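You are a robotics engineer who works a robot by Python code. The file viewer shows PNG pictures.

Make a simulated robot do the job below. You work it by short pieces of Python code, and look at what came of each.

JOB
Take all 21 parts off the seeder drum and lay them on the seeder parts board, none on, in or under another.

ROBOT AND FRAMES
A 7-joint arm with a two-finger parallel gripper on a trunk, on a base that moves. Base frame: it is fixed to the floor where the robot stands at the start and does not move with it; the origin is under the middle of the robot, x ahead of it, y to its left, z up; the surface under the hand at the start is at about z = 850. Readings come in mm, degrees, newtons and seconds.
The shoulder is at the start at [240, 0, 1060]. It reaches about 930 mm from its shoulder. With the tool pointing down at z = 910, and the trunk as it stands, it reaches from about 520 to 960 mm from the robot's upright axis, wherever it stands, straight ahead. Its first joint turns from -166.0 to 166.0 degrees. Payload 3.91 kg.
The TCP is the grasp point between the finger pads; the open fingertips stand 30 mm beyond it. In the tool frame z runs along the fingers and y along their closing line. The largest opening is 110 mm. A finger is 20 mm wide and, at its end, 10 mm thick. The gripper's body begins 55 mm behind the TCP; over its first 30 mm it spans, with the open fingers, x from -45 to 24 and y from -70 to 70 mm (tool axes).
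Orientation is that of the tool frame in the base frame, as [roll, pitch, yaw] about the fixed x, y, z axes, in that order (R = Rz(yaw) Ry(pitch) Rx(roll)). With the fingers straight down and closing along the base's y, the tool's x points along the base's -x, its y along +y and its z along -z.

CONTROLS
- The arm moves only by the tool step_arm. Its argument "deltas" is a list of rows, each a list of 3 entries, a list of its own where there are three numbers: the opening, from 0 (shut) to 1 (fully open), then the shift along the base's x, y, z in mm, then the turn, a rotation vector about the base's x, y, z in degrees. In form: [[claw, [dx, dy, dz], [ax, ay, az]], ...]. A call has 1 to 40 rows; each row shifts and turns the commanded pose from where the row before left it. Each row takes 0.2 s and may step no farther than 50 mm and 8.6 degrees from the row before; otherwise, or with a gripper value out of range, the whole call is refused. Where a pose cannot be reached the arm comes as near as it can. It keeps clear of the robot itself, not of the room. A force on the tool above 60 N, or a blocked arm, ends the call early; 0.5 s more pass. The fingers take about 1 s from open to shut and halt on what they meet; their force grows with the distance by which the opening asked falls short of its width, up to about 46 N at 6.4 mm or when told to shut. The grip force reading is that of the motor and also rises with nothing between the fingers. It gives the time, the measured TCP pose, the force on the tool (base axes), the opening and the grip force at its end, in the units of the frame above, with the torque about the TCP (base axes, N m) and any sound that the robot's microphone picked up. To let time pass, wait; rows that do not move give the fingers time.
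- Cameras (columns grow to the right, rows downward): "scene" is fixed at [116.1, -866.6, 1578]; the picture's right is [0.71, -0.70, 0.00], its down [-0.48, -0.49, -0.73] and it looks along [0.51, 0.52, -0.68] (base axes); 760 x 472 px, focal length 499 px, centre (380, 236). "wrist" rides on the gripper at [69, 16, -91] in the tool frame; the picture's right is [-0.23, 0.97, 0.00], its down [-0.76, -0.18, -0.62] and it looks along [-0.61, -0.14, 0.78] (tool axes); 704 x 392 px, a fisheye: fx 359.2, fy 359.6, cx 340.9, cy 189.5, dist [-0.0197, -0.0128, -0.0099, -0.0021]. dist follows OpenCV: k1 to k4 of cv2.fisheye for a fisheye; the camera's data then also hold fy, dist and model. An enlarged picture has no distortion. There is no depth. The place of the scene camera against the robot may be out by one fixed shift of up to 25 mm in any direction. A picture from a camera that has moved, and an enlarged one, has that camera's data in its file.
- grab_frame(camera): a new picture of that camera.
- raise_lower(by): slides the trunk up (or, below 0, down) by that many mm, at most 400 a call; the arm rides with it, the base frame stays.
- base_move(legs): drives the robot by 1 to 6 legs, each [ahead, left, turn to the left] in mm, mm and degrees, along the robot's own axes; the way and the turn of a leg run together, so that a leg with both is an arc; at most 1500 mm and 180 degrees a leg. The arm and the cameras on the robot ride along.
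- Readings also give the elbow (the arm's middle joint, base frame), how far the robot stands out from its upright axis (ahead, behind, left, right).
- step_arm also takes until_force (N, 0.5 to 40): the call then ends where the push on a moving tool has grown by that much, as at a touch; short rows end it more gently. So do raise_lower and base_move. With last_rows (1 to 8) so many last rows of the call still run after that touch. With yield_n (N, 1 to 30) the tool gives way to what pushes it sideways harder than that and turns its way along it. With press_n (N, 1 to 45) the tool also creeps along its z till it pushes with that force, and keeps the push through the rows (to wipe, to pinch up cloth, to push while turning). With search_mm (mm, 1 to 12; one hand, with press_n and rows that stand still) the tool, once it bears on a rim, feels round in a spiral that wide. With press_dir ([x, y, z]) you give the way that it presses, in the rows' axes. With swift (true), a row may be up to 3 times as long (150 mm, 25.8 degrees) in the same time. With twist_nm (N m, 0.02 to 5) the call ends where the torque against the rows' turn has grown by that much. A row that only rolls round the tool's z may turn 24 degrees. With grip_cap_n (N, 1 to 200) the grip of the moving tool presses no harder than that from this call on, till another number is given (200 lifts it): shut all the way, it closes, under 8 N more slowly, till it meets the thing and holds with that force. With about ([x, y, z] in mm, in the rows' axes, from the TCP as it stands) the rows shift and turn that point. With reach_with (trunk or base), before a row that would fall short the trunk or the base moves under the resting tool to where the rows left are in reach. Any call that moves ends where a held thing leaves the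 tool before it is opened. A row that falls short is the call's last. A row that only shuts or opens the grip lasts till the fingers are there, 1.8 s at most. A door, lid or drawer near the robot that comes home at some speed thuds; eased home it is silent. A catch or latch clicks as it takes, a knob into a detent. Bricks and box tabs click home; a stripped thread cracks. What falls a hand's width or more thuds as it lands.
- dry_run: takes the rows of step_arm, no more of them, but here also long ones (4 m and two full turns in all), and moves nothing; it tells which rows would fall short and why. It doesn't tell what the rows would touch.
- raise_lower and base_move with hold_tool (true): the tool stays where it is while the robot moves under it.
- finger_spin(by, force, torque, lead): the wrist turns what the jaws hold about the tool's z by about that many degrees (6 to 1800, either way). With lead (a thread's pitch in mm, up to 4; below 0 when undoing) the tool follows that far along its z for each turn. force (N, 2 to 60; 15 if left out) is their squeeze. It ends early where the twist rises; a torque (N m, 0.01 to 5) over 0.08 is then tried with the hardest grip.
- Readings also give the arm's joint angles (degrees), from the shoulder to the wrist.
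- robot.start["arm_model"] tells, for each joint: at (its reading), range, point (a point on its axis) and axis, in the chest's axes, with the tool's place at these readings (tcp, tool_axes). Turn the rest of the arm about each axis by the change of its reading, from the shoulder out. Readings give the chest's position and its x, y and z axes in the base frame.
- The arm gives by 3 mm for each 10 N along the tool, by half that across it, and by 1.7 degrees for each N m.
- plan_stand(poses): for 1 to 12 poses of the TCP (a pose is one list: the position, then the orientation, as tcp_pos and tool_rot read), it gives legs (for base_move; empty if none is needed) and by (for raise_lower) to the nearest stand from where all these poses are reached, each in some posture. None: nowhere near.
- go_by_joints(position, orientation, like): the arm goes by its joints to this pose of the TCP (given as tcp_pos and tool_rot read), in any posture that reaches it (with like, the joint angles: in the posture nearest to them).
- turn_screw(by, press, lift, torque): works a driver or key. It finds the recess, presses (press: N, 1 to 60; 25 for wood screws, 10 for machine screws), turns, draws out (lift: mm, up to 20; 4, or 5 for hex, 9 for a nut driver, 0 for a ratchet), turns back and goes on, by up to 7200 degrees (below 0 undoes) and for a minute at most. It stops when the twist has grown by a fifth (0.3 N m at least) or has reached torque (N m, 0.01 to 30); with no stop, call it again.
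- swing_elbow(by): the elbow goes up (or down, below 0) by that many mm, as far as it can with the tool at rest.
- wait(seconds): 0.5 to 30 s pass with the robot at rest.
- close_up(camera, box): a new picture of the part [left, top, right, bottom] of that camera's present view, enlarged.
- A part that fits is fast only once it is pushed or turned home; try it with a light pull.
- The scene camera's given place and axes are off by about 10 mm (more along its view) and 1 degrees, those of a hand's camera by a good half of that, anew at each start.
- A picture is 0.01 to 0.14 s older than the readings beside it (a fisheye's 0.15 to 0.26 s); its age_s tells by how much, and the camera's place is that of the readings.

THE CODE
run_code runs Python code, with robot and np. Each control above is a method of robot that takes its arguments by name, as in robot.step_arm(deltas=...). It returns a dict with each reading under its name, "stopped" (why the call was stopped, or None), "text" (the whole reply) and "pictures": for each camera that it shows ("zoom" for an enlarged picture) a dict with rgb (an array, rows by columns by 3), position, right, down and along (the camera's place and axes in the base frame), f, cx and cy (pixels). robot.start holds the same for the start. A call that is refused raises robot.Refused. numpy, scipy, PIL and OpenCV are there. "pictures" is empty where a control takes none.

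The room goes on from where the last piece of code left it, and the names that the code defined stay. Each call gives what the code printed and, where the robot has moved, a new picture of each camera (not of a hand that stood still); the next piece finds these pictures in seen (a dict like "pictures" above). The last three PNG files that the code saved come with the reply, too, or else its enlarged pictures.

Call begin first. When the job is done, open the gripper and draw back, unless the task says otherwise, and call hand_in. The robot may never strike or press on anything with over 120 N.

Request:
begin()

```text
The code runs in /workdir/runs/start0.
time_s: 0.0
tcp_pos: [516.2, -165.7, 1172.5]
tool_rot: [180.0, 0.0, 180.0]
contact_force: [-0.5, -0.5, -0.6]
ft_torque: [0.0, -0.01, 0.0]
width: 109.9
finger_force: 0.0
joint angles: [-34.1, 112.7, 50.4, 113.7, 50.3, 112.5, 83.9]
elbow: [518.4, 158.8, 1216.8]
trunk travel left (down, up): [-575.0, 107.0]
robot x, y, heading: [-0.6, -1.3, 0.1]
stands out: [599.0, 340.0, 340.0, 340.0]
chest position: [141.0, -0.5, 1059.6]
chest axes: [[1.0, 0.0, 0.0], [0.0, 1.0, 0.0], [0.0, 0.0, 1.0]]
at 0 s; pictures: scene, wrist
```

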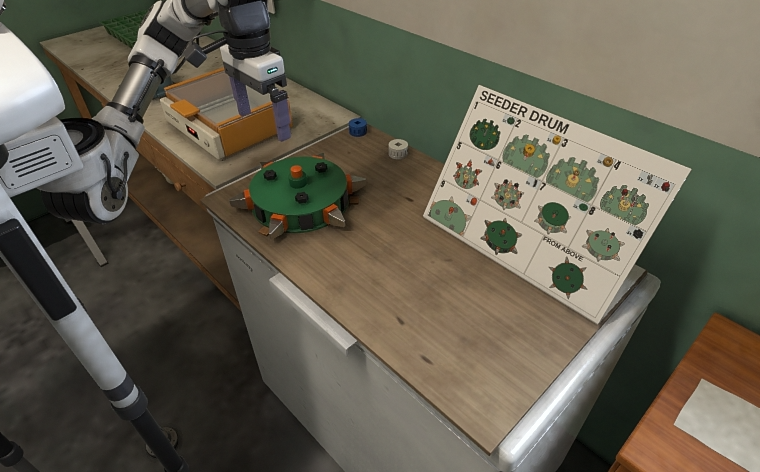

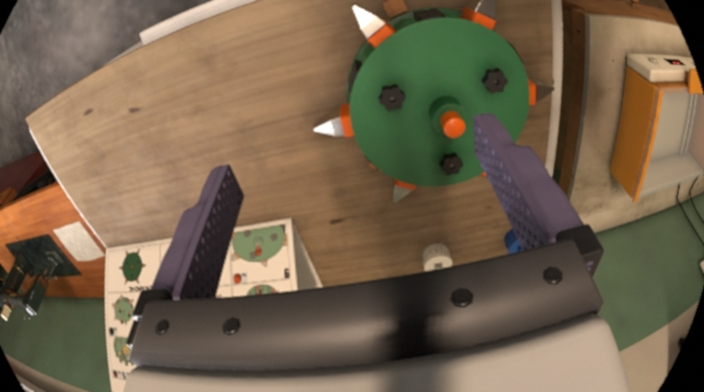

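```python
from PIL import Image
print({k:(v if k!='pictures' else None) for k,v in robot.start.items()})
for i,b in enumerate([[420,80,560,220],[540,110,700,260],[420,180,640,330]]):
    r=robot.close_up(camera='scene',box=b)
    z=r['pictures']['zoom']; print(z['rgb'].shape)
    Image.fromarray(z['rgb']).save(f's{i}.png')
```

```text
{'stopped': None, 'text': 'time_s: 0.0\ntcp_pos: [516.2, -165.7, 1172.5]\ntool_rot: [180.0, 0.0, 180.0]\ncontact_force: [-0.5, -0.5, -0.6]\nft_torque: [0.0, -0.01, 0.0]\nwidth: 109.9\nfinger_force: 0.0\njoint angles: [-34.1, 112.7, 50.4, 113.7, 50.3, 112.5, 83.9]\nelbow: [518.4, 158.8, 1216.8]\ntrunk travel left (down, up): [-575.0, 107.0]\nrobot x, y, heading: [-0.6, -1.3, 0.1]\nstands out: [599.0, 340.0, 340.0, 340.0]\nchest position: [141.0, -0.5, 1059.6]\nchest axes: [[1.0, 0.0, 0.0], [0.0, 1.0, 0.0], [0.0, 0.0, 1.0]]', 'time_s': 0.0, 'tcp_pos': [516.2, -165.7, 1172.5], 'tool_rot': [180.0, 0.0, 180.0], 'contact_force': [-0.5, -0.5, -0.6], 'ft_torque': [0.0, -0.01, 0.0], 'width': 109.9, 'finger_force': 0.0, 'joint angles': [-34.1, 112.7, 50.4, 113.7, 50.3, 112.5, 83.9], 'elbow': [518.4, 158.8, 1216.8], 'trunk travel left (down, up)': [-575.0, 107.0], 'robot x, y, heading': [-0.6, -1.3, 0.1], 'stands out': [599.0, 340.0, 340.0, 340.0], 'chest position': [141.0, -0.5, 1059.6], 'chest axes': [[1.0, 0.0, 0.0], [0.0, 1.0, 0.0], [0.0, 0.0, 1.0]], 'pictures': None, 'arm_model': {'at': [-34.14, 112.72, 50.39, 113.75, 50.27, 112.49, 83.92], 'range': [[-164.0, 164.0], [-66.0, 124.0], [-147.0, 147.0], [2.0, 147.0], [-164.0, 164.0], [-115.0, 115.0], [-172.0, 172.0]], 'point': [[100.0, 0.0, 100.0], [100.0, 0.0, 0.0], [182.4, 55.9, 41.7], [382.9, 159.0, 159.8], [399.5, 58.9, 224.7], [375.4, -166.0, 318.4], [375.4, -166.0, 248.4]], 'axis': [[0.0, 0.0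, -1.0], [0.5613, -0.8276, 0.0], [0.7634, 0.5177, 0.3863], [0.6042, -0.3607, -0.7106], [-0.0982, -0.9186, 0.3828], [0.9943, -0.1063, -0.0001], [-0.0002, -0.0003, -1.0]], 'slides': [False, False, False, False, False, False, False], 'tcp': [375.4, -166.1, 113.4], 'tool_axes': [[-1.0, 0.0004, 0.0002], [0.0004, 1.0, -0.0003], [-0.0002, -0.0003, -1.0]]}}
(472, 760, 3)
(472, 760, 3)
(472, 760, 3)
at 0 s; pictures: s0.png, s1.png, s2.png
```

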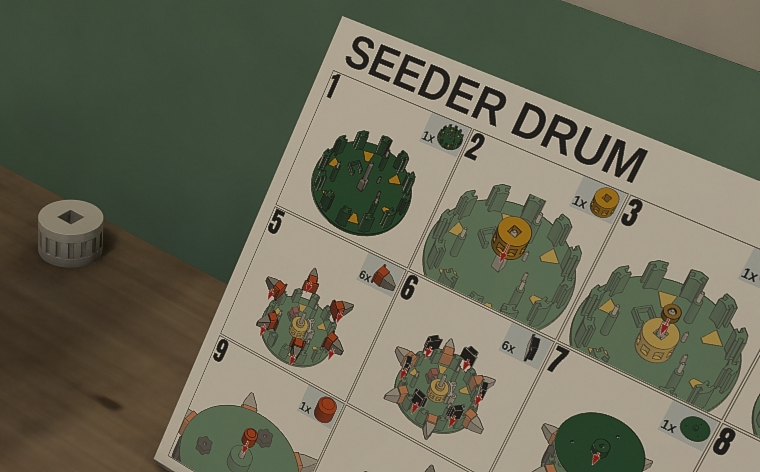

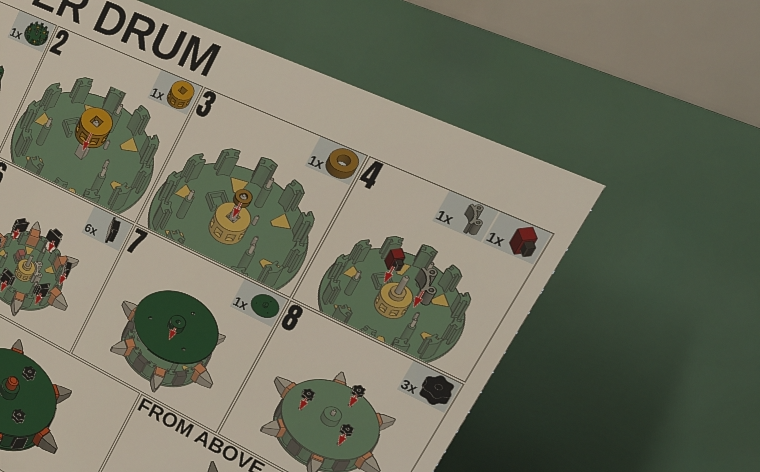

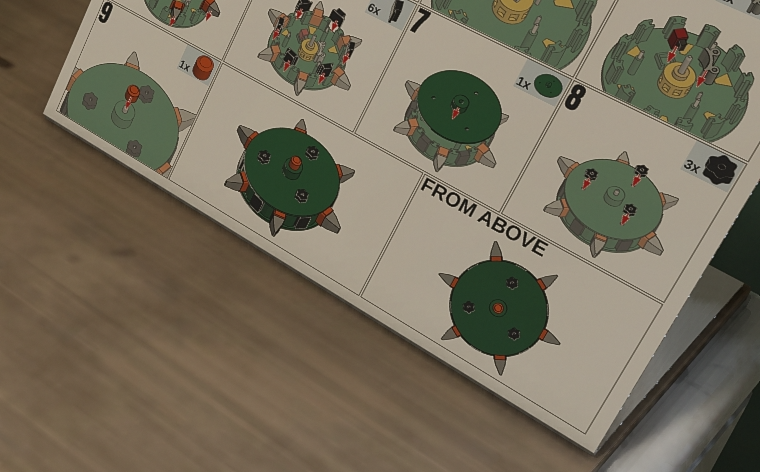

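```python
for i,b in enumerate([[220,140,380,245],[590,160,690,230],[440,140,550,215]]):
    r=robot.close_up(camera='scene',box=b)
    z=r['pictures']['zoom']; print(z['rgb'].shape,{k:v for k,v in z.items() if k!='rgb'})
    Image.fromarray(z['rgb']).save(f's{i}.png')
print({c:{k:v for k,v in z.items() if k!='rgb'} for c,z in robot.start['pictures'].items()})
```

```text
(472, 760, 3) {'position': array([ 116.1, -866.6, 1578. ]), 'right': array([ 0.7132, -0.7009,  0.    ]), 'down': array([-0.4773, -0.4857, -0.7323]), 'along': array([ 0.5133,  0.5223, -0.681 ]), 'f': 2245.1, 'cx': 739.6, 'cy': 431.5, 'age_s': 0.085}
(472, 760, 3) {'position': array([ 116.1, -866.6, 1578. ]), 'right': array([ 0.7132, -0.7009,  0.    ]), 'down': array([-0.4773, -0.4857, -0.7323]), 'along': array([ 0.5133,  0.5223, -0.681 ]), 'f': 3367.6, 'cx': -1373.1, 'cy': 512.5, 'age_s': 0.085}
(472, 760, 3) {'position': array([ 116.1, -866.6, 1578. ]), 'right': array([ 0.7132, -0.7009,  0.    ]), 'down': array([-0.4773, -0.4857, -0.7323]), 'along': array([ 0.5133,  0.5223, -0.681 ]), 'f': 3143.1, 'cx': -343.7, 'cy': 604.2, 'age_s': 0.085}
{'scene': {'position': array([ 116.1, -866.6, 1578. ]), 'right': array([ 0.7132, -0.7009,  0.    ]), 'down': array([-0.4773, -0.4857, -0.7323]), 'along': array([ 0.5133,  0.5223, -0.681 ]), 'f': 499.4, 'cx': 380.0, 'cy': 236.0, 'age_s': 0.085}, 'wrist': {'position': array([ 448.4, -150.8, 1264.5]), 'right': array([ 2.267e-01,  9.740e-01, -3.000e-04]), 'down': array([ 0.7628, -0.1774,  0.6218]), 'along': array([ 0.6056, -0.1412, -0.7831]), 'f': 359.2, 'cx': 340.9, 'cy': 189.5, 'fy': 359.6, 'dist': array([-0.0197, -0.0128, -0.0099, -0.0021]), 'model': 'fisheye', 'age_s': 0.187}}
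at 0 s; pictures: s0.png, s1.png, s2.png
```

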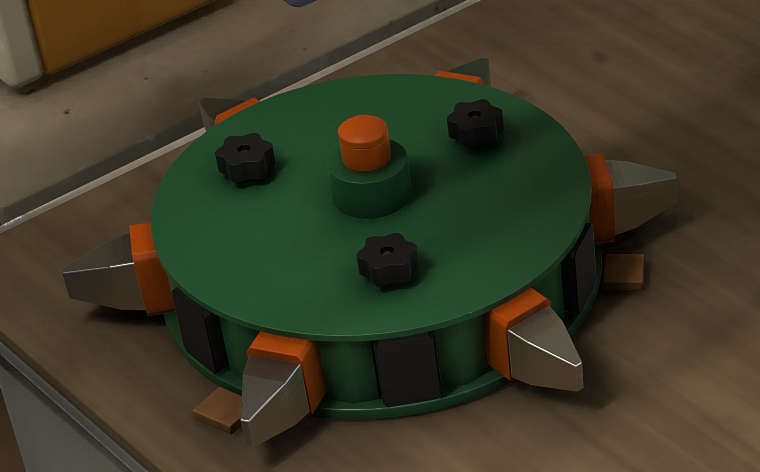

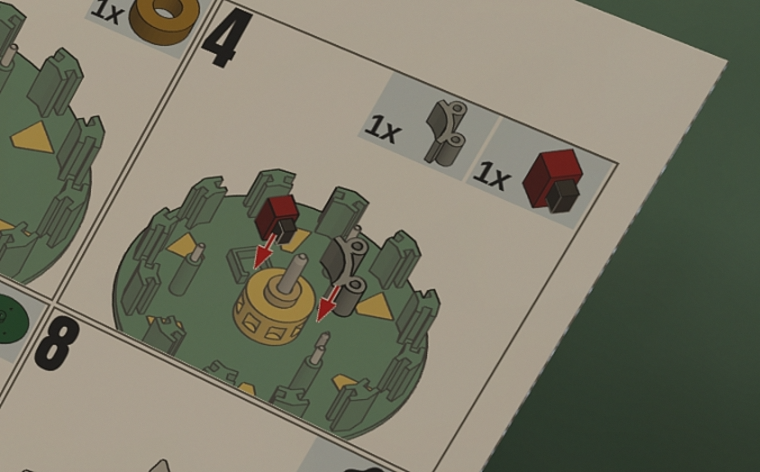

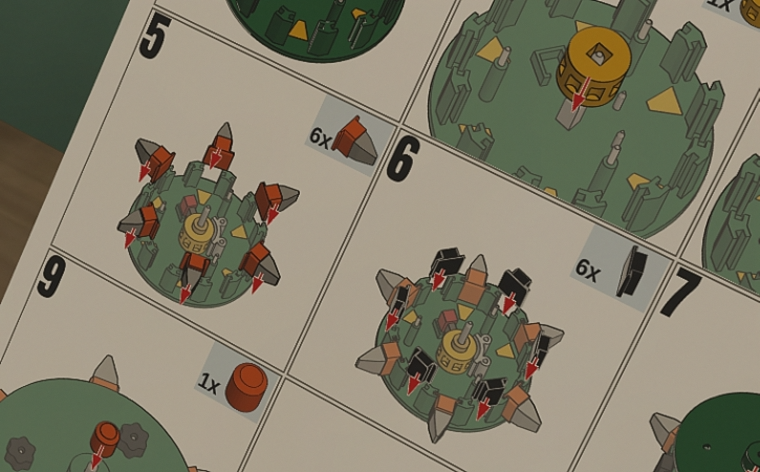

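```python
for i,(c,b) in enumerate([('wrist',[0,140,200,340]),('scene',[180,100,700,472]),('wrist',[500,0,704,250])]):
    r=robot.close_up(camera=c,box=b)
    z=r['pictures']['zoom']; print(z['rgb'].shape,{k:v for k,v in z.items() if k!='rgb'})
    Image.fromarray(z['rgb']).save(f's{i}.png')
```

```text
(704, 704, 3) {'position': array([ 448.4, -150.8, 1264.5]), 'right': array([ 2.267e-01,  9.740e-01, -3.000e-04]), 'down': array([ 0.7628, -0.1774,  0.6218]), 'along': array([ 0.6056, -0.1412, -0.7831]), 'f': 490.2, 'cx': 908.8, 'cy': 206.7, 'age_s': 0.187}
(472, 760, 3) {'position': array([ 116.1, -866.6, 1578. ]), 'right': array([ 0.7132, -0.7009,  0.    ]), 'down': array([-0.4773, -0.4857, -0.7323]), 'along': array([ 0.5133,  0.5223, -0.681 ]), 'f': 633.7, 'cx': 303.9, 'cy': 172.6, 'age_s': 0.085}
(704, 704, 3) {'position': array([ 448.4, -150.8, 1264.5]), 'right': array([ 2.267e-01,  9.740e-01, -3.000e-04]), 'down': array([ 0.7628, -0.1774,  0.6218]), 'along': array([ 0.6056, -0.1412, -0.7831]), 'f': 285.9, 'cx': 90.7, 'cy': 613.0, 'age_s': 0.187}
at 0 s; pictures: s0.png, s1.png, s2.png
```

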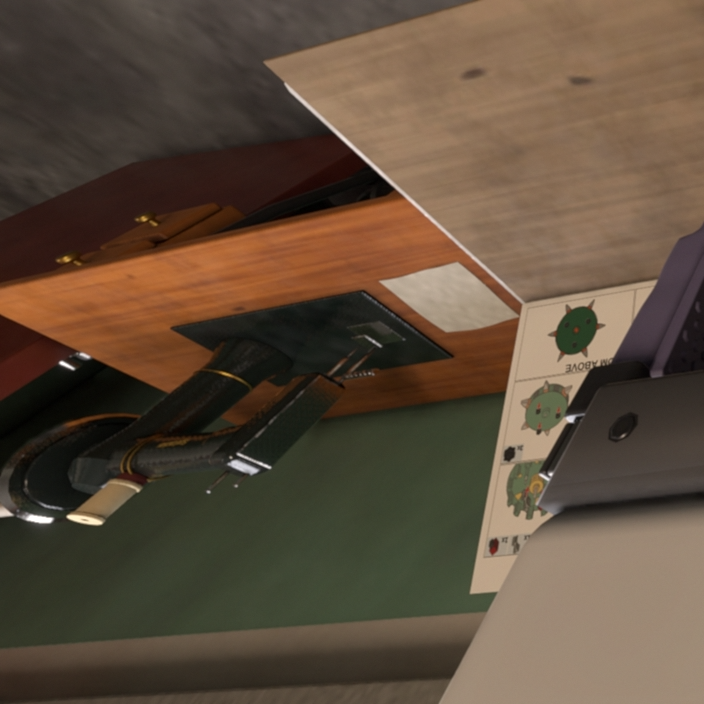

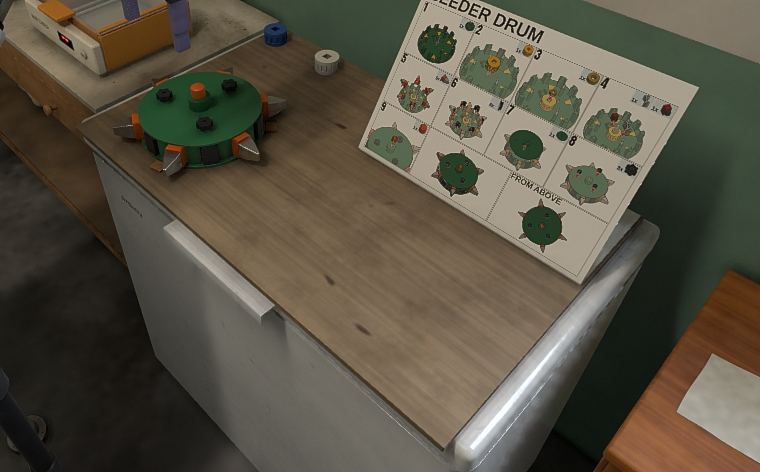

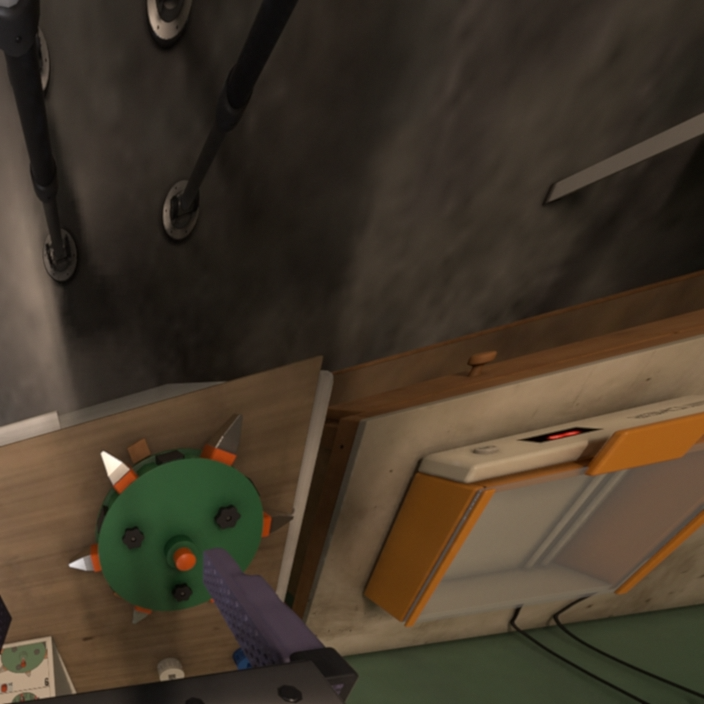

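```python
import cv2
from scipy.spatial.transform import Rotation as Rot
from scipy.optimize import least_squares
np.set_printoptions(precision=2,suppress=True,linewidth=150)
def ray(cam,u,v):
    if cam.get('model')=='fisheye':
        x=(u-cam['cx'])/cam['f']; y=(v-cam['cy'])/cam['fy']
        td=np.hypot(x,y); t=td; k=cam['dist']
        for _ in range(30):
            t=td/(1+k[0]*t**2+k[1]*t**4+k[2]*t**6+k[3]*t**8)
        d=np.array([x/td*np.sin(t),y/td*np.sin(t),np.cos(t)]) if td>1e-9 else np.array([0,0,1.])
    else:
        d=np.array([(u-cam['cx'])/cam['f'],(v-cam['cy'])/cam.get('fy',cam['f']),1.])
    w=d[0]*np.array(cam['right'])+d[1]*np.array(cam['down'])+d[2]*np.array(cam['along'])
    return w/np.linalg.norm(w)
def hit(cam,u,v,z):
    d=ray(cam,u,v); p=np.array(cam['position']); return p+d*(z-p[2])/d[2]
def proj(cam,P):
    P=np.atleast_2d(P)-np.array(cam['position'])
    x=P@cam['right']; y=P@cam['down']; z=P@cam['along']
    if cam.get('model')=='fisheye':
        r=np.hypot(x,y)+1e-12; t=np.arctan2(r,z); k=cam['dist']
        td=t*(1+k[0]*t**2+k[1]*t**4+k[2]*t**6+k[3]*t**8)
        return np.stack([cam['cx']+cam['f']*td*x/r,cam['cy']+cam['fy']*td*y/r],1)
    return np.stack([cam['cx']+cam['f']*x/z,cam['cy']+cam.get('fy',cam['f'])*y/z],1)
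def tri(obs):
    A=np.zeros((3,3));b=np.zeros(3)
    for cam,u,v in obs:
        d=ray(cam,u,v);M=np.eye(3)-np.outer(d,d);A+=M;b+=M@np.array(cam['position'])
    P=np.linalg.solve(A,b)
    e=[np.linalg.norm(np.cross(P-cam['position'],ray(cam,u,v))) for cam,u,v in obs]
    return P,np.array(e)
S=robot.start['pictures']['scene'];W=robot.start['pictures']['wrist']
for n,(u,v) in dict(c1=(203,199),c2=(490,453),c3=(648,270),c4=(358,117),sheetL=(423,217),sheetR=(598,323),white=(398,155),blue=(358,133)).items():
    print(n,hit(S,u,v,850))
for n,a,b in [('cap',(296.5,168),(454,126)),('k1',(271.5,174),(495,80)),('k2',(302,196.5),(391,97)),('k3',(321,166),(451,164)),('c2',(490,453),(26,119)),('sheetL',(423,217),(292,219))]:
    print(n,*tri([(S,*a),(W,*b)]))
```

```text
c1 [459.79  70.43 850.  ]
c2 [ 453.43 -752.31  850.  ]
c3 [ 976.26 -753.94  850.  ]
c4 [972.18  94.83 850.  ]
sheetL [ 776.92 -331.11  850.  ]
sheetR [ 783.69 -748.    850.  ]
white [ 914.28 -121.    850.  ]
blue [913.28  30.89 850.  ]
cap [642.86 -69.53 924.26] [8.47 8.47]
k1 [614.31  -3.42 885.63] [7.25 7.25]
k2 [ 607.96 -131.16  896.08] [9.1 9.1]
k3 [710.29 -71.3  899.52] [9.48 9.48]
c2 [ 474.92 -751.57  832.91] [12.61 12.61]
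sheetL [ 804.47 -316.39  837.59] [12.06 12.06]
at 0 s; pictures: none, as the robot has not moved
```

```python
import pickle,os
st={'r':robot.start,'grip':1.0}
def Rm(rpy): return Rot.from_euler('xyz',rpy,degrees=True).as_matrix()
def cur(): return np.array(st['r']['tcp_pos'],float),Rm(st['r']['tool_rot'])
def Rdown(yaw=0,tilt=0,roll=0):
    # yaw about base z from the home orientation; tilt about tool y; roll about tool x
    return Rot.from_euler('z',yaw,degrees=True).as_matrix()@Rm([180,0,180])@Rot.from_euler('y',tilt,degrees=True).as_matrix()@Rot.from_euler('x',roll,degrees=True).as_matrix()
def rows_to(p,R=None,g=None,step=30,astep=7,p0=None,R0=None):
    if p0 is None: p0,R0=cur()
    if g is None: g=st['grip']
    d=np.array(p,float)-p0
    rv=np.zeros(3) if R is None else Rot.from_matrix(R@R0.T).as_rotvec(degrees=True)
    n=int(max(1,np.ceil(np.linalg.norm(d)/step),np.ceil(np.linalg.norm(rv)/astep)))
    return [[g,(d/n).tolist(),(rv/n).tolist()] for _ in range(n)]
def brief(r):
    print('t=%.1f'%r['time_s'],'p',np.array(r['tcp_pos']),'rot',np.array(r['tool_rot']),'F',np.array(r['contact_force']),'T',np.array(r['ft_torque']),'w',r['width'],'gf',r['finger_force'],'stop:',r['stopped'], extra(r))
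known=('time_s','tcp_pos','tool_rot','contact_force','ft_torque','width','finger_force','joint angles','elbow','trunk travel','robot x','stands out','chest')
def extra(r):
    return [l for l in r['text'].split('\n') if not l.startswith(known)]
def step(rows,quiet=False,**k):
    for i in range(0,len(rows),40):
        r=robot.step_arm(deltas=rows[i:i+40],**k); st['r']=r; st['grip']=rows[min(len(rows),i+40)-1][0]
        if r['stopped']: break
    if not quiet or r['stopped']: brief(r)
    return r
def dry(p,R=None):
    p0,R0=cur()
    rows=rows_to(p,R,step=45,astep=8)
    r=robot.dry_run(deltas=rows); return r
for p,y in [((640,-70,1050),0),((640,-70,930),0),((540,-70,880),0),((540,-70,880),90),((540,-70,880),-90),((740,-70,880),0),((520,-600,870),0),((740,-650,870),0)]:
    r=dry(p,Rdown(y)); print(p,y,r['text'])
```

```text
(640, -70, 1050) 0 every row is in reach
(640, -70, 930) 0 every row is in reach
(540, -70, 880) 0 every row is in reach
(540, -70, 880) 90 every row is in reach
(540, -70, 880) -90 would fall short: row 11, 12 (row 11: joint 6, 7 at its end (1 is at the shoulder); short by 8.0 mm and 2.0 degrees; another posture of the arm reaches the last pose; with reach_with the robot looks for a place from which the rows are in reach)
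(740, -70, 880) 0 every row is in reach
(520, -600, 870) 0 every row is in reach
(740, -650, 870) 0 would fall short: row 12, 13, 14 (row 12: the arm is stretched; short by 31.0 mm and 0.0 degrees; no clear posture reaches the last pose from here; it does with the base 0.0 mm ahead and -200.0 to the left; with reach_with the robot looks for a place from which the rows are in reach)
at 0 s; pictures: scene, wrist
```

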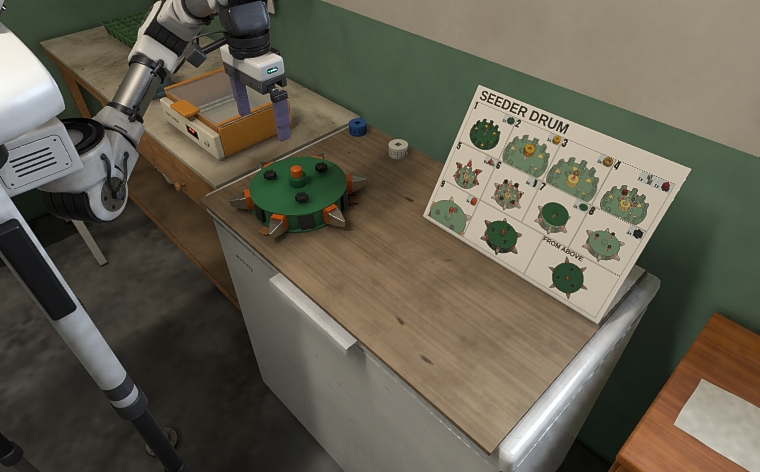

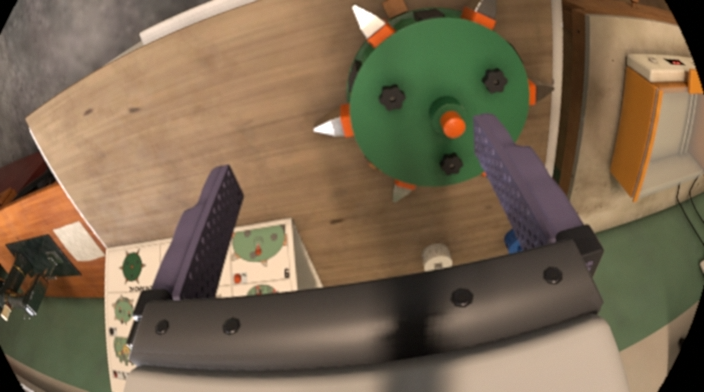

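```python
def go(p,R=None,g=None,step_=30,astep=7,fix=True,quiet=False,check=True,**k):
    rows=rows_to(p,R,g,step_,astep)
    if check and len(rows)>1:
        d=robot.dry_run(deltas=rows_to(p,R,g,45,8.4)[:40])
        if 'every row is in reach' not in d['text']:
            raise RuntimeError('dry: '+d['text'])
    r=step(rows,quiet=True,**k)
    if fix and not r['stopped']:
        p1,R1=cur()
        e=np.linalg.norm(np.array(p)-p1); ea=0 if R is None else np.linalg.norm(Rot.from_matrix(R@R1.T).as_rotvec(degrees=True))
        if e>0.6 or ea>0.4:
            r=step(rows_to(p,R,g),quiet=True,**k)
    if not quiet: brief(r)
    return r
def snap(cam='wrist'):
    return robot.grab_frame(camera=cam)['pictures'][cam]
def zoom(cam,box):
    return robot.close_up(camera=cam,box=[int(b) for b in box])['pictures']['zoom']
def save(z,n): Image.fromarray(z['rgb'] if isinstance(z,dict) else z).save(n)
def zoom_at(P,half,cam='wrist',base=None):
    c=base or snap(cam); u,v=proj(c,P)[0]
    H,Wd=c['rgb'].shape[:2]
    return zoom(cam,[max(0,u-half),max(0,v-half),min(Wd,u+half),min(H,v+half)])
views=[]
C0=np.array([640,-70,900.])
def view(yaw,z,back):
    R=Rdown(yaw); p=np.array([C0[0],C0[1],z])+R@np.array([back,10,0])
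    go(p,R); 
    r=robot.wait(seconds=0.5); st['r']=r
    c=snap(); zz=zoom_at(C0,140,base=c)
    views.append(dict(p=cur()[0],R=cur()[1],c=c,z=zz)); print(r['joint angles'])
    save(zz,f'v{len(views)-1}.png')
view(0,1060,60)
view(45,1060,60)
view(90,1060,60)
```

```text
t=2.4 p [ 581.1  -61.1 1062.2] rot [180.   0. 180.] F [ 0.1 -0.1 -0.8] T [ 0.02  0.04 -0.01] w 109.9 gf 0.1 stop: None ["joints allow a turn about the tool's z of: [70.0, -280.0]"]
[-56.2, 106.3, 63.4, 123.3, 61.2, 101.8, 106.0]
t=5.1 p [ 590.3 -107.3 1061.5] rot [ 179.9    0.1 -135.1] F [ 0.2  0.4 -0.1] T [ 0.    0.   -0.03] w 109.9 gf 0.1 stop: None ["joints allow a turn about the tool's z of: [120.0, -230.0]"]
[-50.5, 112.8, 68.3, 120.3, 59.5, 95.8, 59.3]
t=8.0 p [ 630.  -131.5 1061.2] rot [179.8  -0.1 -90.1] F [-0.3  0.  -0.4] T [-0.03 -0.01  0.01] w 109.9 gf 0.1 stop: None ["joints allow a turn about the tool's z of: [160.0, -190.0]"]
[-43.8, 112.9, 72.4, 112.3, 62.0, 96.3, 16.5]
at 8 s; pictures: scene, wrist, v0.png, v1.png, v2.png
```

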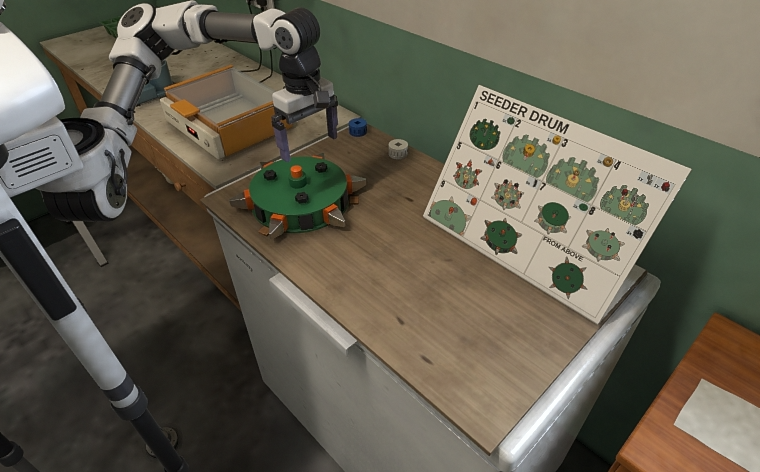

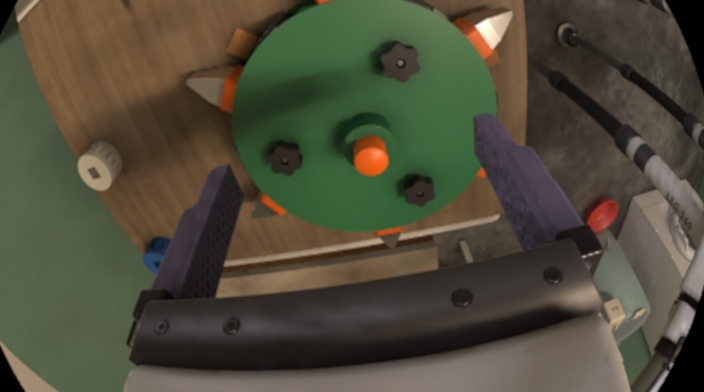

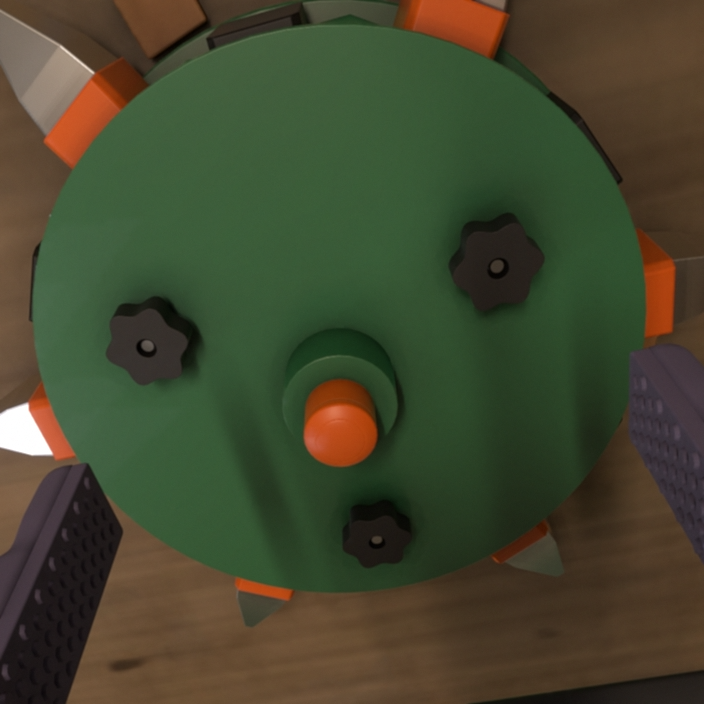

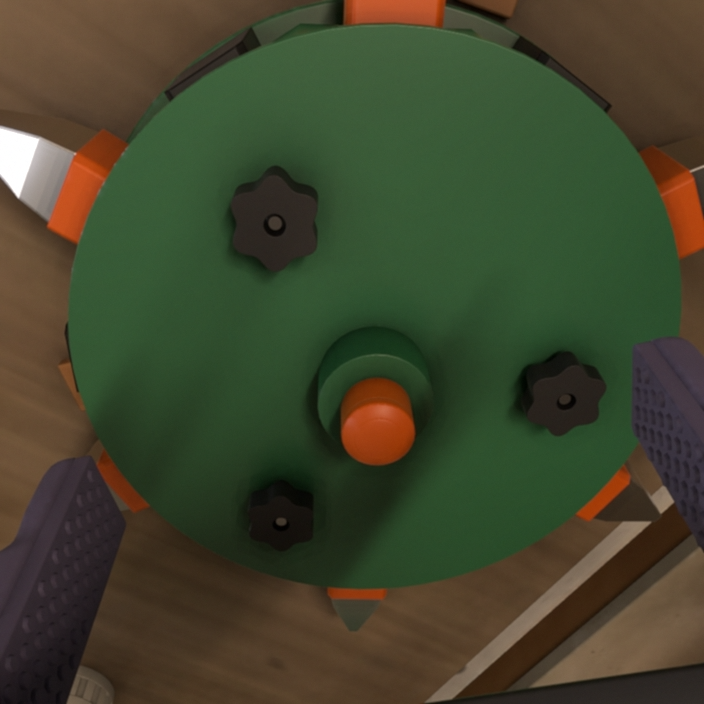

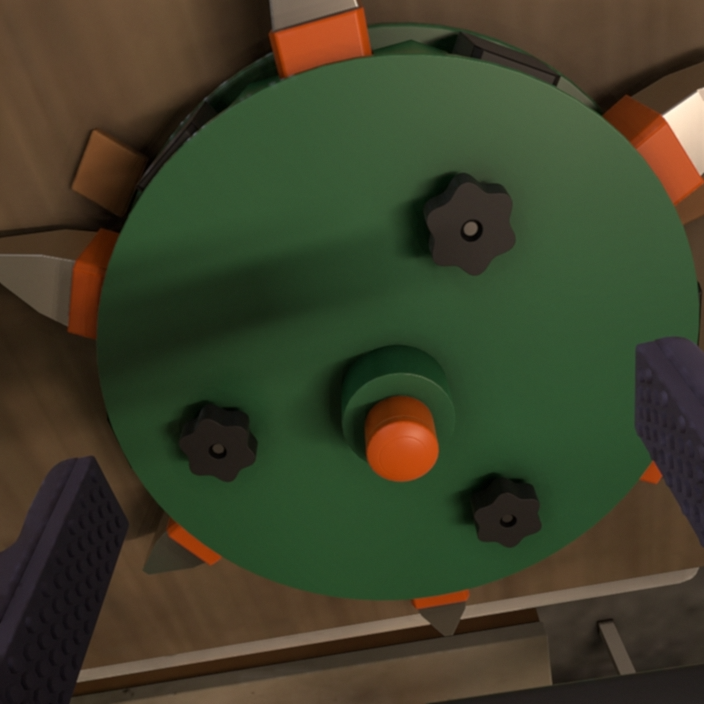

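```python
view(135,1060,60)
view(180,1060,60)
view(135,1010,35)
```

```text
t=10.8 p [ 675.5 -119.9 1060.1] rot [-180.    -0.1  -45.1] F [0.1 1.  0.2] T [ 0.01  0.   -0.01] w 109.9 gf 0.0 stop: None ["joints allow a turn about the tool's z of: [200.0, -150.0]"]
[-42.1, 112.4, 75.6, 104.5, 64.5, 97.2, -21.9]
t=14.0 p [ 702.3  -79.6 1061. ] rot [-179.9    0.    -0.2] F [ 1.3  0.  -0.3] T [ 0.01  0.01 -0.01] w 109.9 gf 0.1 stop: None ["joints allow a turn about the tool's z of: [230.0, -110.0]"]
[-45.7, 114.0, 78.3, 101.0, 64.1, 96.0, -58.9]
t=17.0 p [ 659.6 -102.4 1011.3] rot [179.5   0.3 -44.6] F [ 0.6 -0.5  0. ] T [ 0.   -0.01  0.  ] w 109.9 gf 0.0 stop: None ["joints allow a turn about the tool's z of: [200.0, -150.0]"]
[-45.3, 105.5, 76.4, 112.3, 70.0, 96.3, -25.1]
at 17 s; pictures: scene, wrist, v3.png, v4.png, v5.png
```

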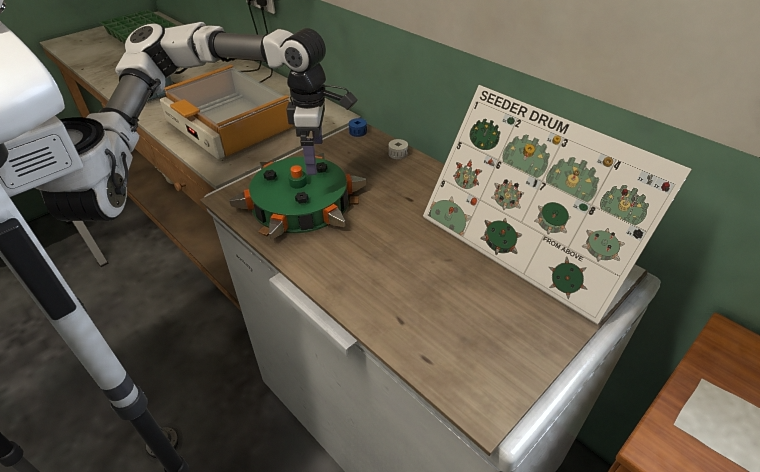

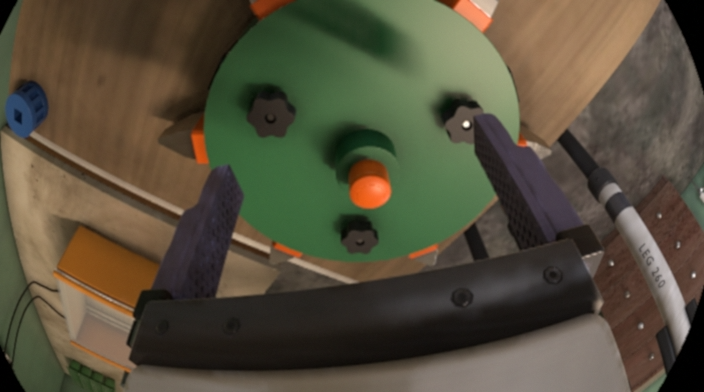

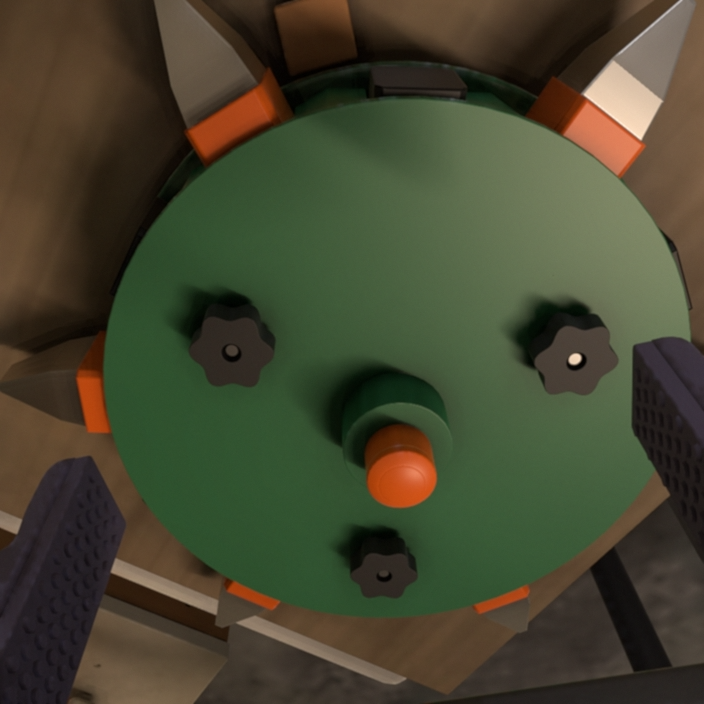

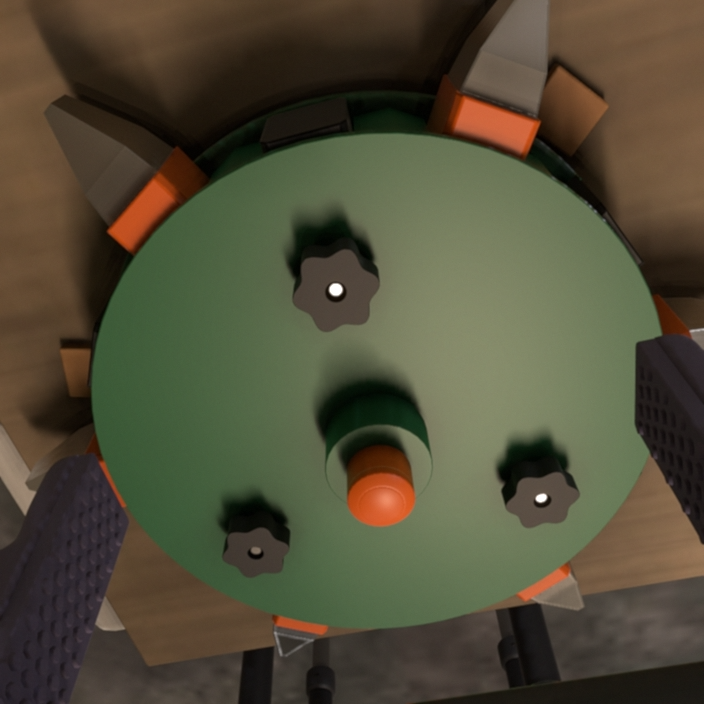

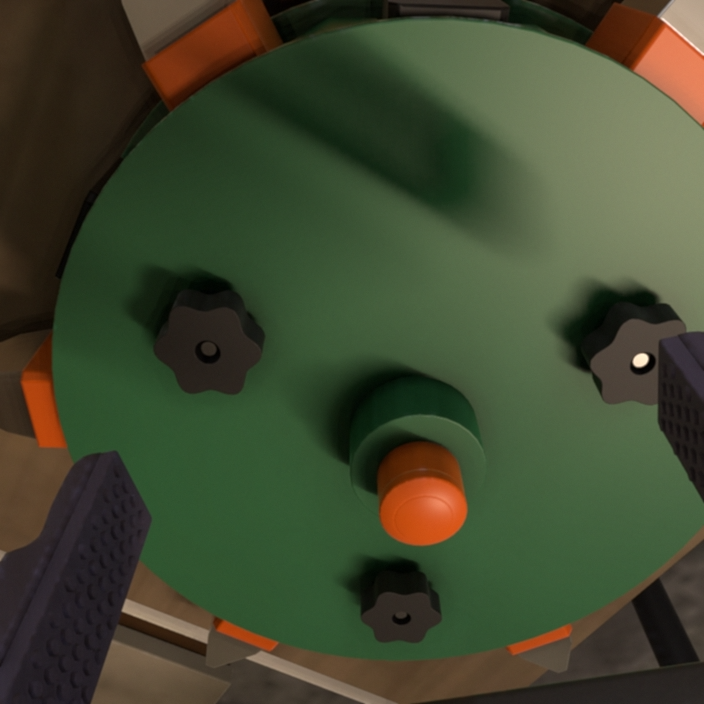

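```python
view(45,1010,35)
view(-45,1010,35)
view(0,1130,90)
```

```text
t=21.2 p [ 608.4  -85.9 1010.3] rot [-179.9    0.  -135.1] F [ 0.3 -0.7  0.3] T [0.01 0.   0.02] w 109.9 gf 0.0 stop: None ["joints allow a turn about the tool's z of: [110.0, -240.0]"]
[-50.9, 103.5, 71.7, 122.2, 68.8, 97.6, 60.1]
t=25.4 p [ 622.4  -36.9 1008. ] rot [-179.9   -0.1  135. ] F [0.3 0.6 0.3] T [ 0.01 -0.01 -0.01] w 109.9 gf 0.0 stop: None ["joints allow a turn about the tool's z of: [20.0, -340.0]"]
[-56.3, 99.1, 70.2, 121.3, 71.6, 101.7, 156.5]
t=28.1 p [ 549.9  -60.9 1129.3] rot [-179.9   -0.3  179.9] F [ 0.  -0.2  0.2] T [-0.04  0.01  0.03] w 109.9 gf 0.0 stop: None ["joints allow a turn about the tool's z of: [70.0, -280.0]"]
[-62.0, 117.3, 56.3, 120.1, 48.6, 101.2, 109.3]
at 29 s; pictures: scene, wrist, v6.png, v7.png, v8.png
```

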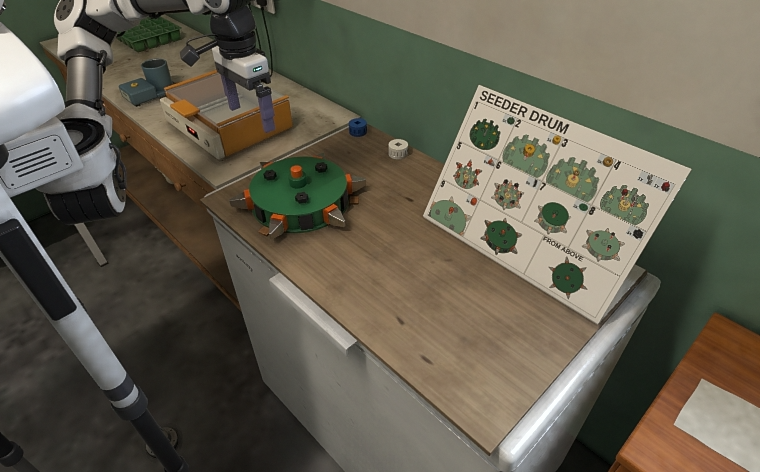

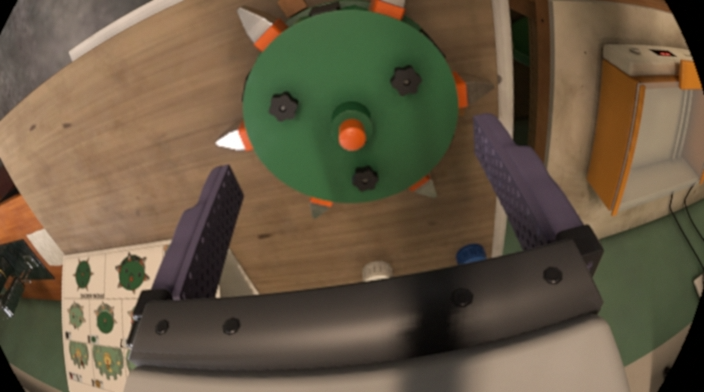

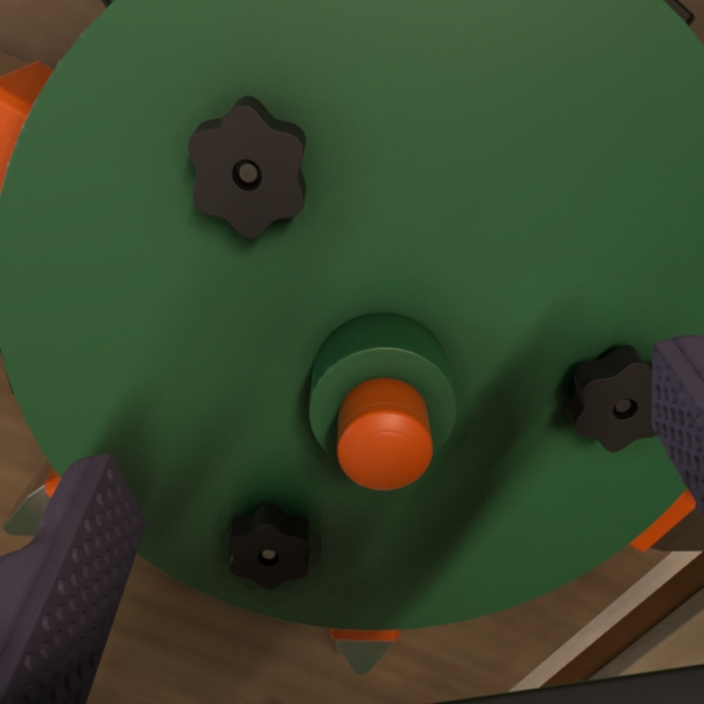

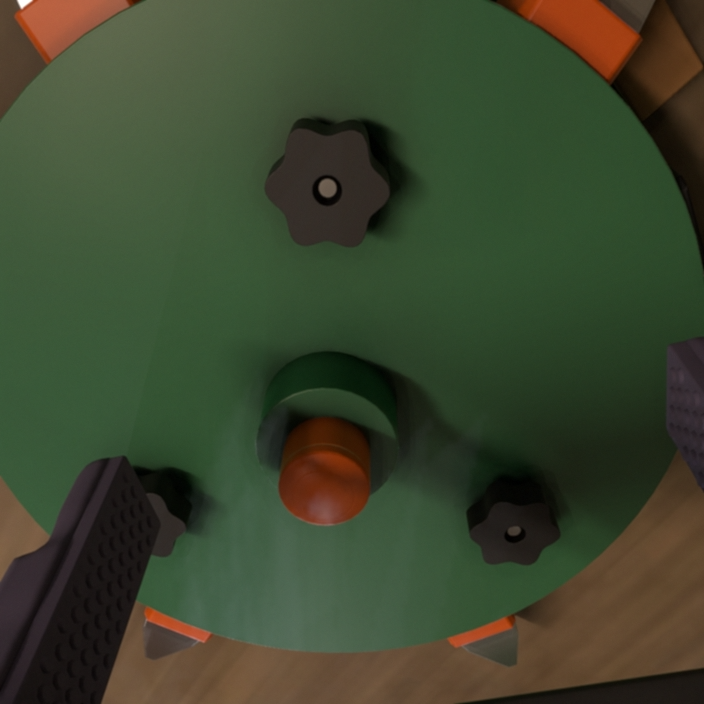

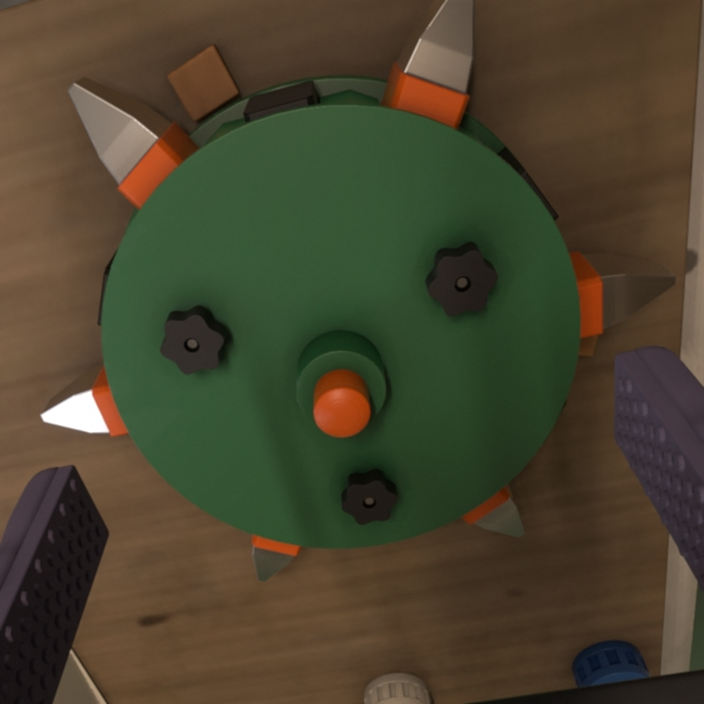

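```python
obs={0:dict(k1=(498,268),k2=(147,348),k3=(376,541),cap=(341,436)),
1:dict(k1=(566,401),k2=(275,224),k3=(281,523),cap=(378,434)),
2:dict(k1=(507,520),k2=(471,230),k3=(218,450),cap=(402,451)),
3:dict(k1=(384,575),k2=(576,360),k3=(232,352),cap=(402,478)),
4:dict(k1=(256,552),k2=(541,499),k3=(336,291),cap=(381,499)),
5:dict(k1=(401,618),k2=(642,362),k3=(208,351),cap=(423,509)),
6:dict(k1=(625,407),k2=(247,175),k3=(268,556),cap=(385,449)),
7:dict(k1=(327,190),k3=(514,533),cap=(325,486)),
8:dict(k1=(462,284),k2=(192,345),k3=(369,503),cap=(342,411))}
for v in views:
    c=v['z']; print(v['R'].T@(c['position']-v['p']), v['R'].T@c['along']*100,v['R'].T@c['right']*100,c['f'])
names=['k1','k2','k3','cap']
def corr(c,x):
    # correction in camera axes: x[:3] shift mm, x[3:] rotvec deg
    A=np.stack([c['right'],c['down'],c['along']],1)
    A2=A@Rot.from_rotvec(x[3:6],degrees=True).as_matrix()
    d=dict(c); d['position']=np.array(c['position'])+A@x[:3]; d['right'],d['down'],d['along']=A2.T
    return d
P0=np.array([tri([(views[i]['z'],*obs[i][n]) for i in obs if n in obs[i]])[0] for n in names]); print(P0)
def res(x):
    P=x[6:].reshape(-1,3); o=[]
    for i in obs:
        c=corr(views[i]['z'],x[:6])
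        for n,uv in obs[i].items(): o+=list((proj(c,P[names.index(n)])[0]-uv)*(0.5 if n=='cap' else 1))
    return np.r_[o,x[:3]/6*1.5,x[3:6]/0.6*1.5]
s=least_squares(res,np.r_[np.zeros(6),P0.ravel()])
print(s.x[:6],s.x[6:].reshape(-1,3),np.std(s.fun), s.fun)
cov=np.linalg.inv(s.jac.T@s.jac)*np.var(s.fun); print(np.sqrt(np.diag(cov)))
CAL=s.x[:6].copy()
```

```text
[ 67.2  14.8 -90.4] [-60.78 -14.15  78.14] [-22.68  97.4    0.  ] 757.2
[ 69.52  15.65 -90.22] [-60.72 -14.07  78.2 ] [-22.81  97.37  -0.19] 756.9
[ 69.09  15.2  -91.03] [-60.82 -14.23  78.09] [-22.79  97.37  -0.02] 757.2
[ 69.91  14.87 -92.28] [-60.6  -14.17  78.26] [-22.66  97.39   0.08] 756.9
[ 70.36  17.29 -92.53] [-60.73 -14.18  78.16] [-22.68  97.39   0.06] 757.2
[ 69.87  16.26 -91.08] [-60.61 -14.14  78.27] [-22.92  97.33  -0.16] 757.2
[ 69.2   13.61 -89.72] [-60.58 -14.39  78.26] [-23.02  97.31   0.06] 757.2
[ 66.13  15.89 -92.11] [-60.87 -14.1   78.07] [-22.69  97.39  -0.1 ] 757.2
[ 67.44  16.25 -91.31] [-60.76 -14.19  78.14] [-22.63  97.4    0.08] 756.1
[[ 596.95  -21.14  944.77]
 [ 596.93 -124.97  944.64]
 [ 686.78  -72.38  944.07]
 [ 627.    -72.54  965.17]]
[ -4.31 -10.36 -10.54   0.36  -0.09   0.49] [[ 593.31  -15.62  920.46]
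 [ 592.33 -132.18  919.88]
 [ 693.96  -74.33  919.96]
 [ 626.58  -73.91  943.84]] 1.5758084697844799 [-0.03 -2.55 -0.21 -4.42  1.12 -1.8   0.09 -2.19 -3.05  1.9  -1.08  2.37 -0.95  1.64 -0.66  0.51 -0.11 -0.11 -0.23 -0.11 -0.35  0.64 -0.13 -0.13
  1.51 -0.44  1.95 -0.55  2.03 -1.45  0.6  -0.52  1.72 -0.47  1.37  0.17  1.95  0.16  0.66 -0.89  0.25 -0.88 -0.23 -0.73 -0.12 -0.68 -0.27  0.21
 -0.34  4.8   1.57  2.2   1.03  3.67  0.42  2.31 -2.26 -3.31 -0.72 -2.6  -1.31 -0.8  -1.17  1.59 -1.83  0.51 -0.79  0.64 -0.64  1.07 -1.08 -2.59
 -2.64  0.91 -0.22  1.21]
[0.75 4.04 4.93 0.14 0.2  0.47 0.77 0.75 6.51 0.77 0.82 6.52 0.62 0.49 6.51 0.41 0.38 6.44]
at 29 s; pictures: none, as the robot has not moved
```

```python
camT=np.mean([v['R'].T@(v['z']['position']-v['p']) for v in views],0); print(camT)
def res2(x):
    P=x[6:].reshape(-1,3); o=[]
    for i in obs:
        v=views[i]; c=dict(v['z']); c['position']=v['p']+v['R']@camT
        c=corr(c,x[:6])
        for n,uv in obs[i].items(): o+=list((proj(c,P[names.index(n)])[0]-uv)*(0.5 if n=='cap' else 1))
    return np.r_[o,x[:3]/6*1.5,x[3:6]/0.6*1.5]
s2=least_squares(res2,s.x); print('with tcp readings',np.std(s2.fun))
def viewR(R,dist,back):
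    p=C0+np.array([0,0,20])-R[:,2]*dist+R@np.array([back,10,0])
    go(p,R,fix=False); r=robot.wait(seconds=0.5); st['r']=r
    c=snap(); zz=zoom_at(C0+[-13,0,20],130,base=c)
    views.append(dict(p=cur()[0],R=cur()[1],c=c,z=zz,cmd=p)); print(p,r['joint angles'])
    save(zz,f'v{len(views)-1}.png')
viewR(Rdown(0,30),150,70)
viewR(Rdown(0,-20),150,50)
viewR(Rdown(90,0,25),160,60)
```

```text
[ 68.75  15.54 -91.19]
with tcp readings 1.3183850182181887
t=30.1 p [ 654.8  -59.  1084.8] rot [-179.9  -29.8  179.8] F [-1.   0.  -0.3] T [ 0.02  0.   -0.02] w 109.9 gf 0.1 stop: None ["joints allow a turn about the tool's z of: [50.0, -300.0]"]
[ 654.38  -60.   1084.9 ] [-42.3, 112.1, 81.3, 90.5, 42.4, 115.1, 121.4]
t=32.6 p [ 541.   -59.6 1045.4] rot [-179.9   19.7 -179.6] F [-0.2 -0.2 -0.6] T [-0.02  0.02 -0.01] w 109.9 gf 0.0 stop: None ["joints allow a turn about the tool's z of: [80.0, -70.0]"]
[ 541.71  -60.   1043.85] [-65.6, 108.9, 56.7, 142.4, 71.9, 91.0, 96.8]
t=36.1 p [ 564.1 -130.7 1062.5] rot [-155.1    0.2  -90. ] F [ 0.6  0.7 -1.3] T [-0.03  0.02  0.  ] w 109.9 gf 0.1 stop: None ["joints allow a turn about the tool's z of: [170.0, -170.0]"]
[ 563.32 -130.   1060.78] [-50.1, 113.2, 60.6, 137.0, 78.2, 92.7, -2.6]
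at 37 s; pictures: scene, wrist, v9.png, v10.png, v11.png
```

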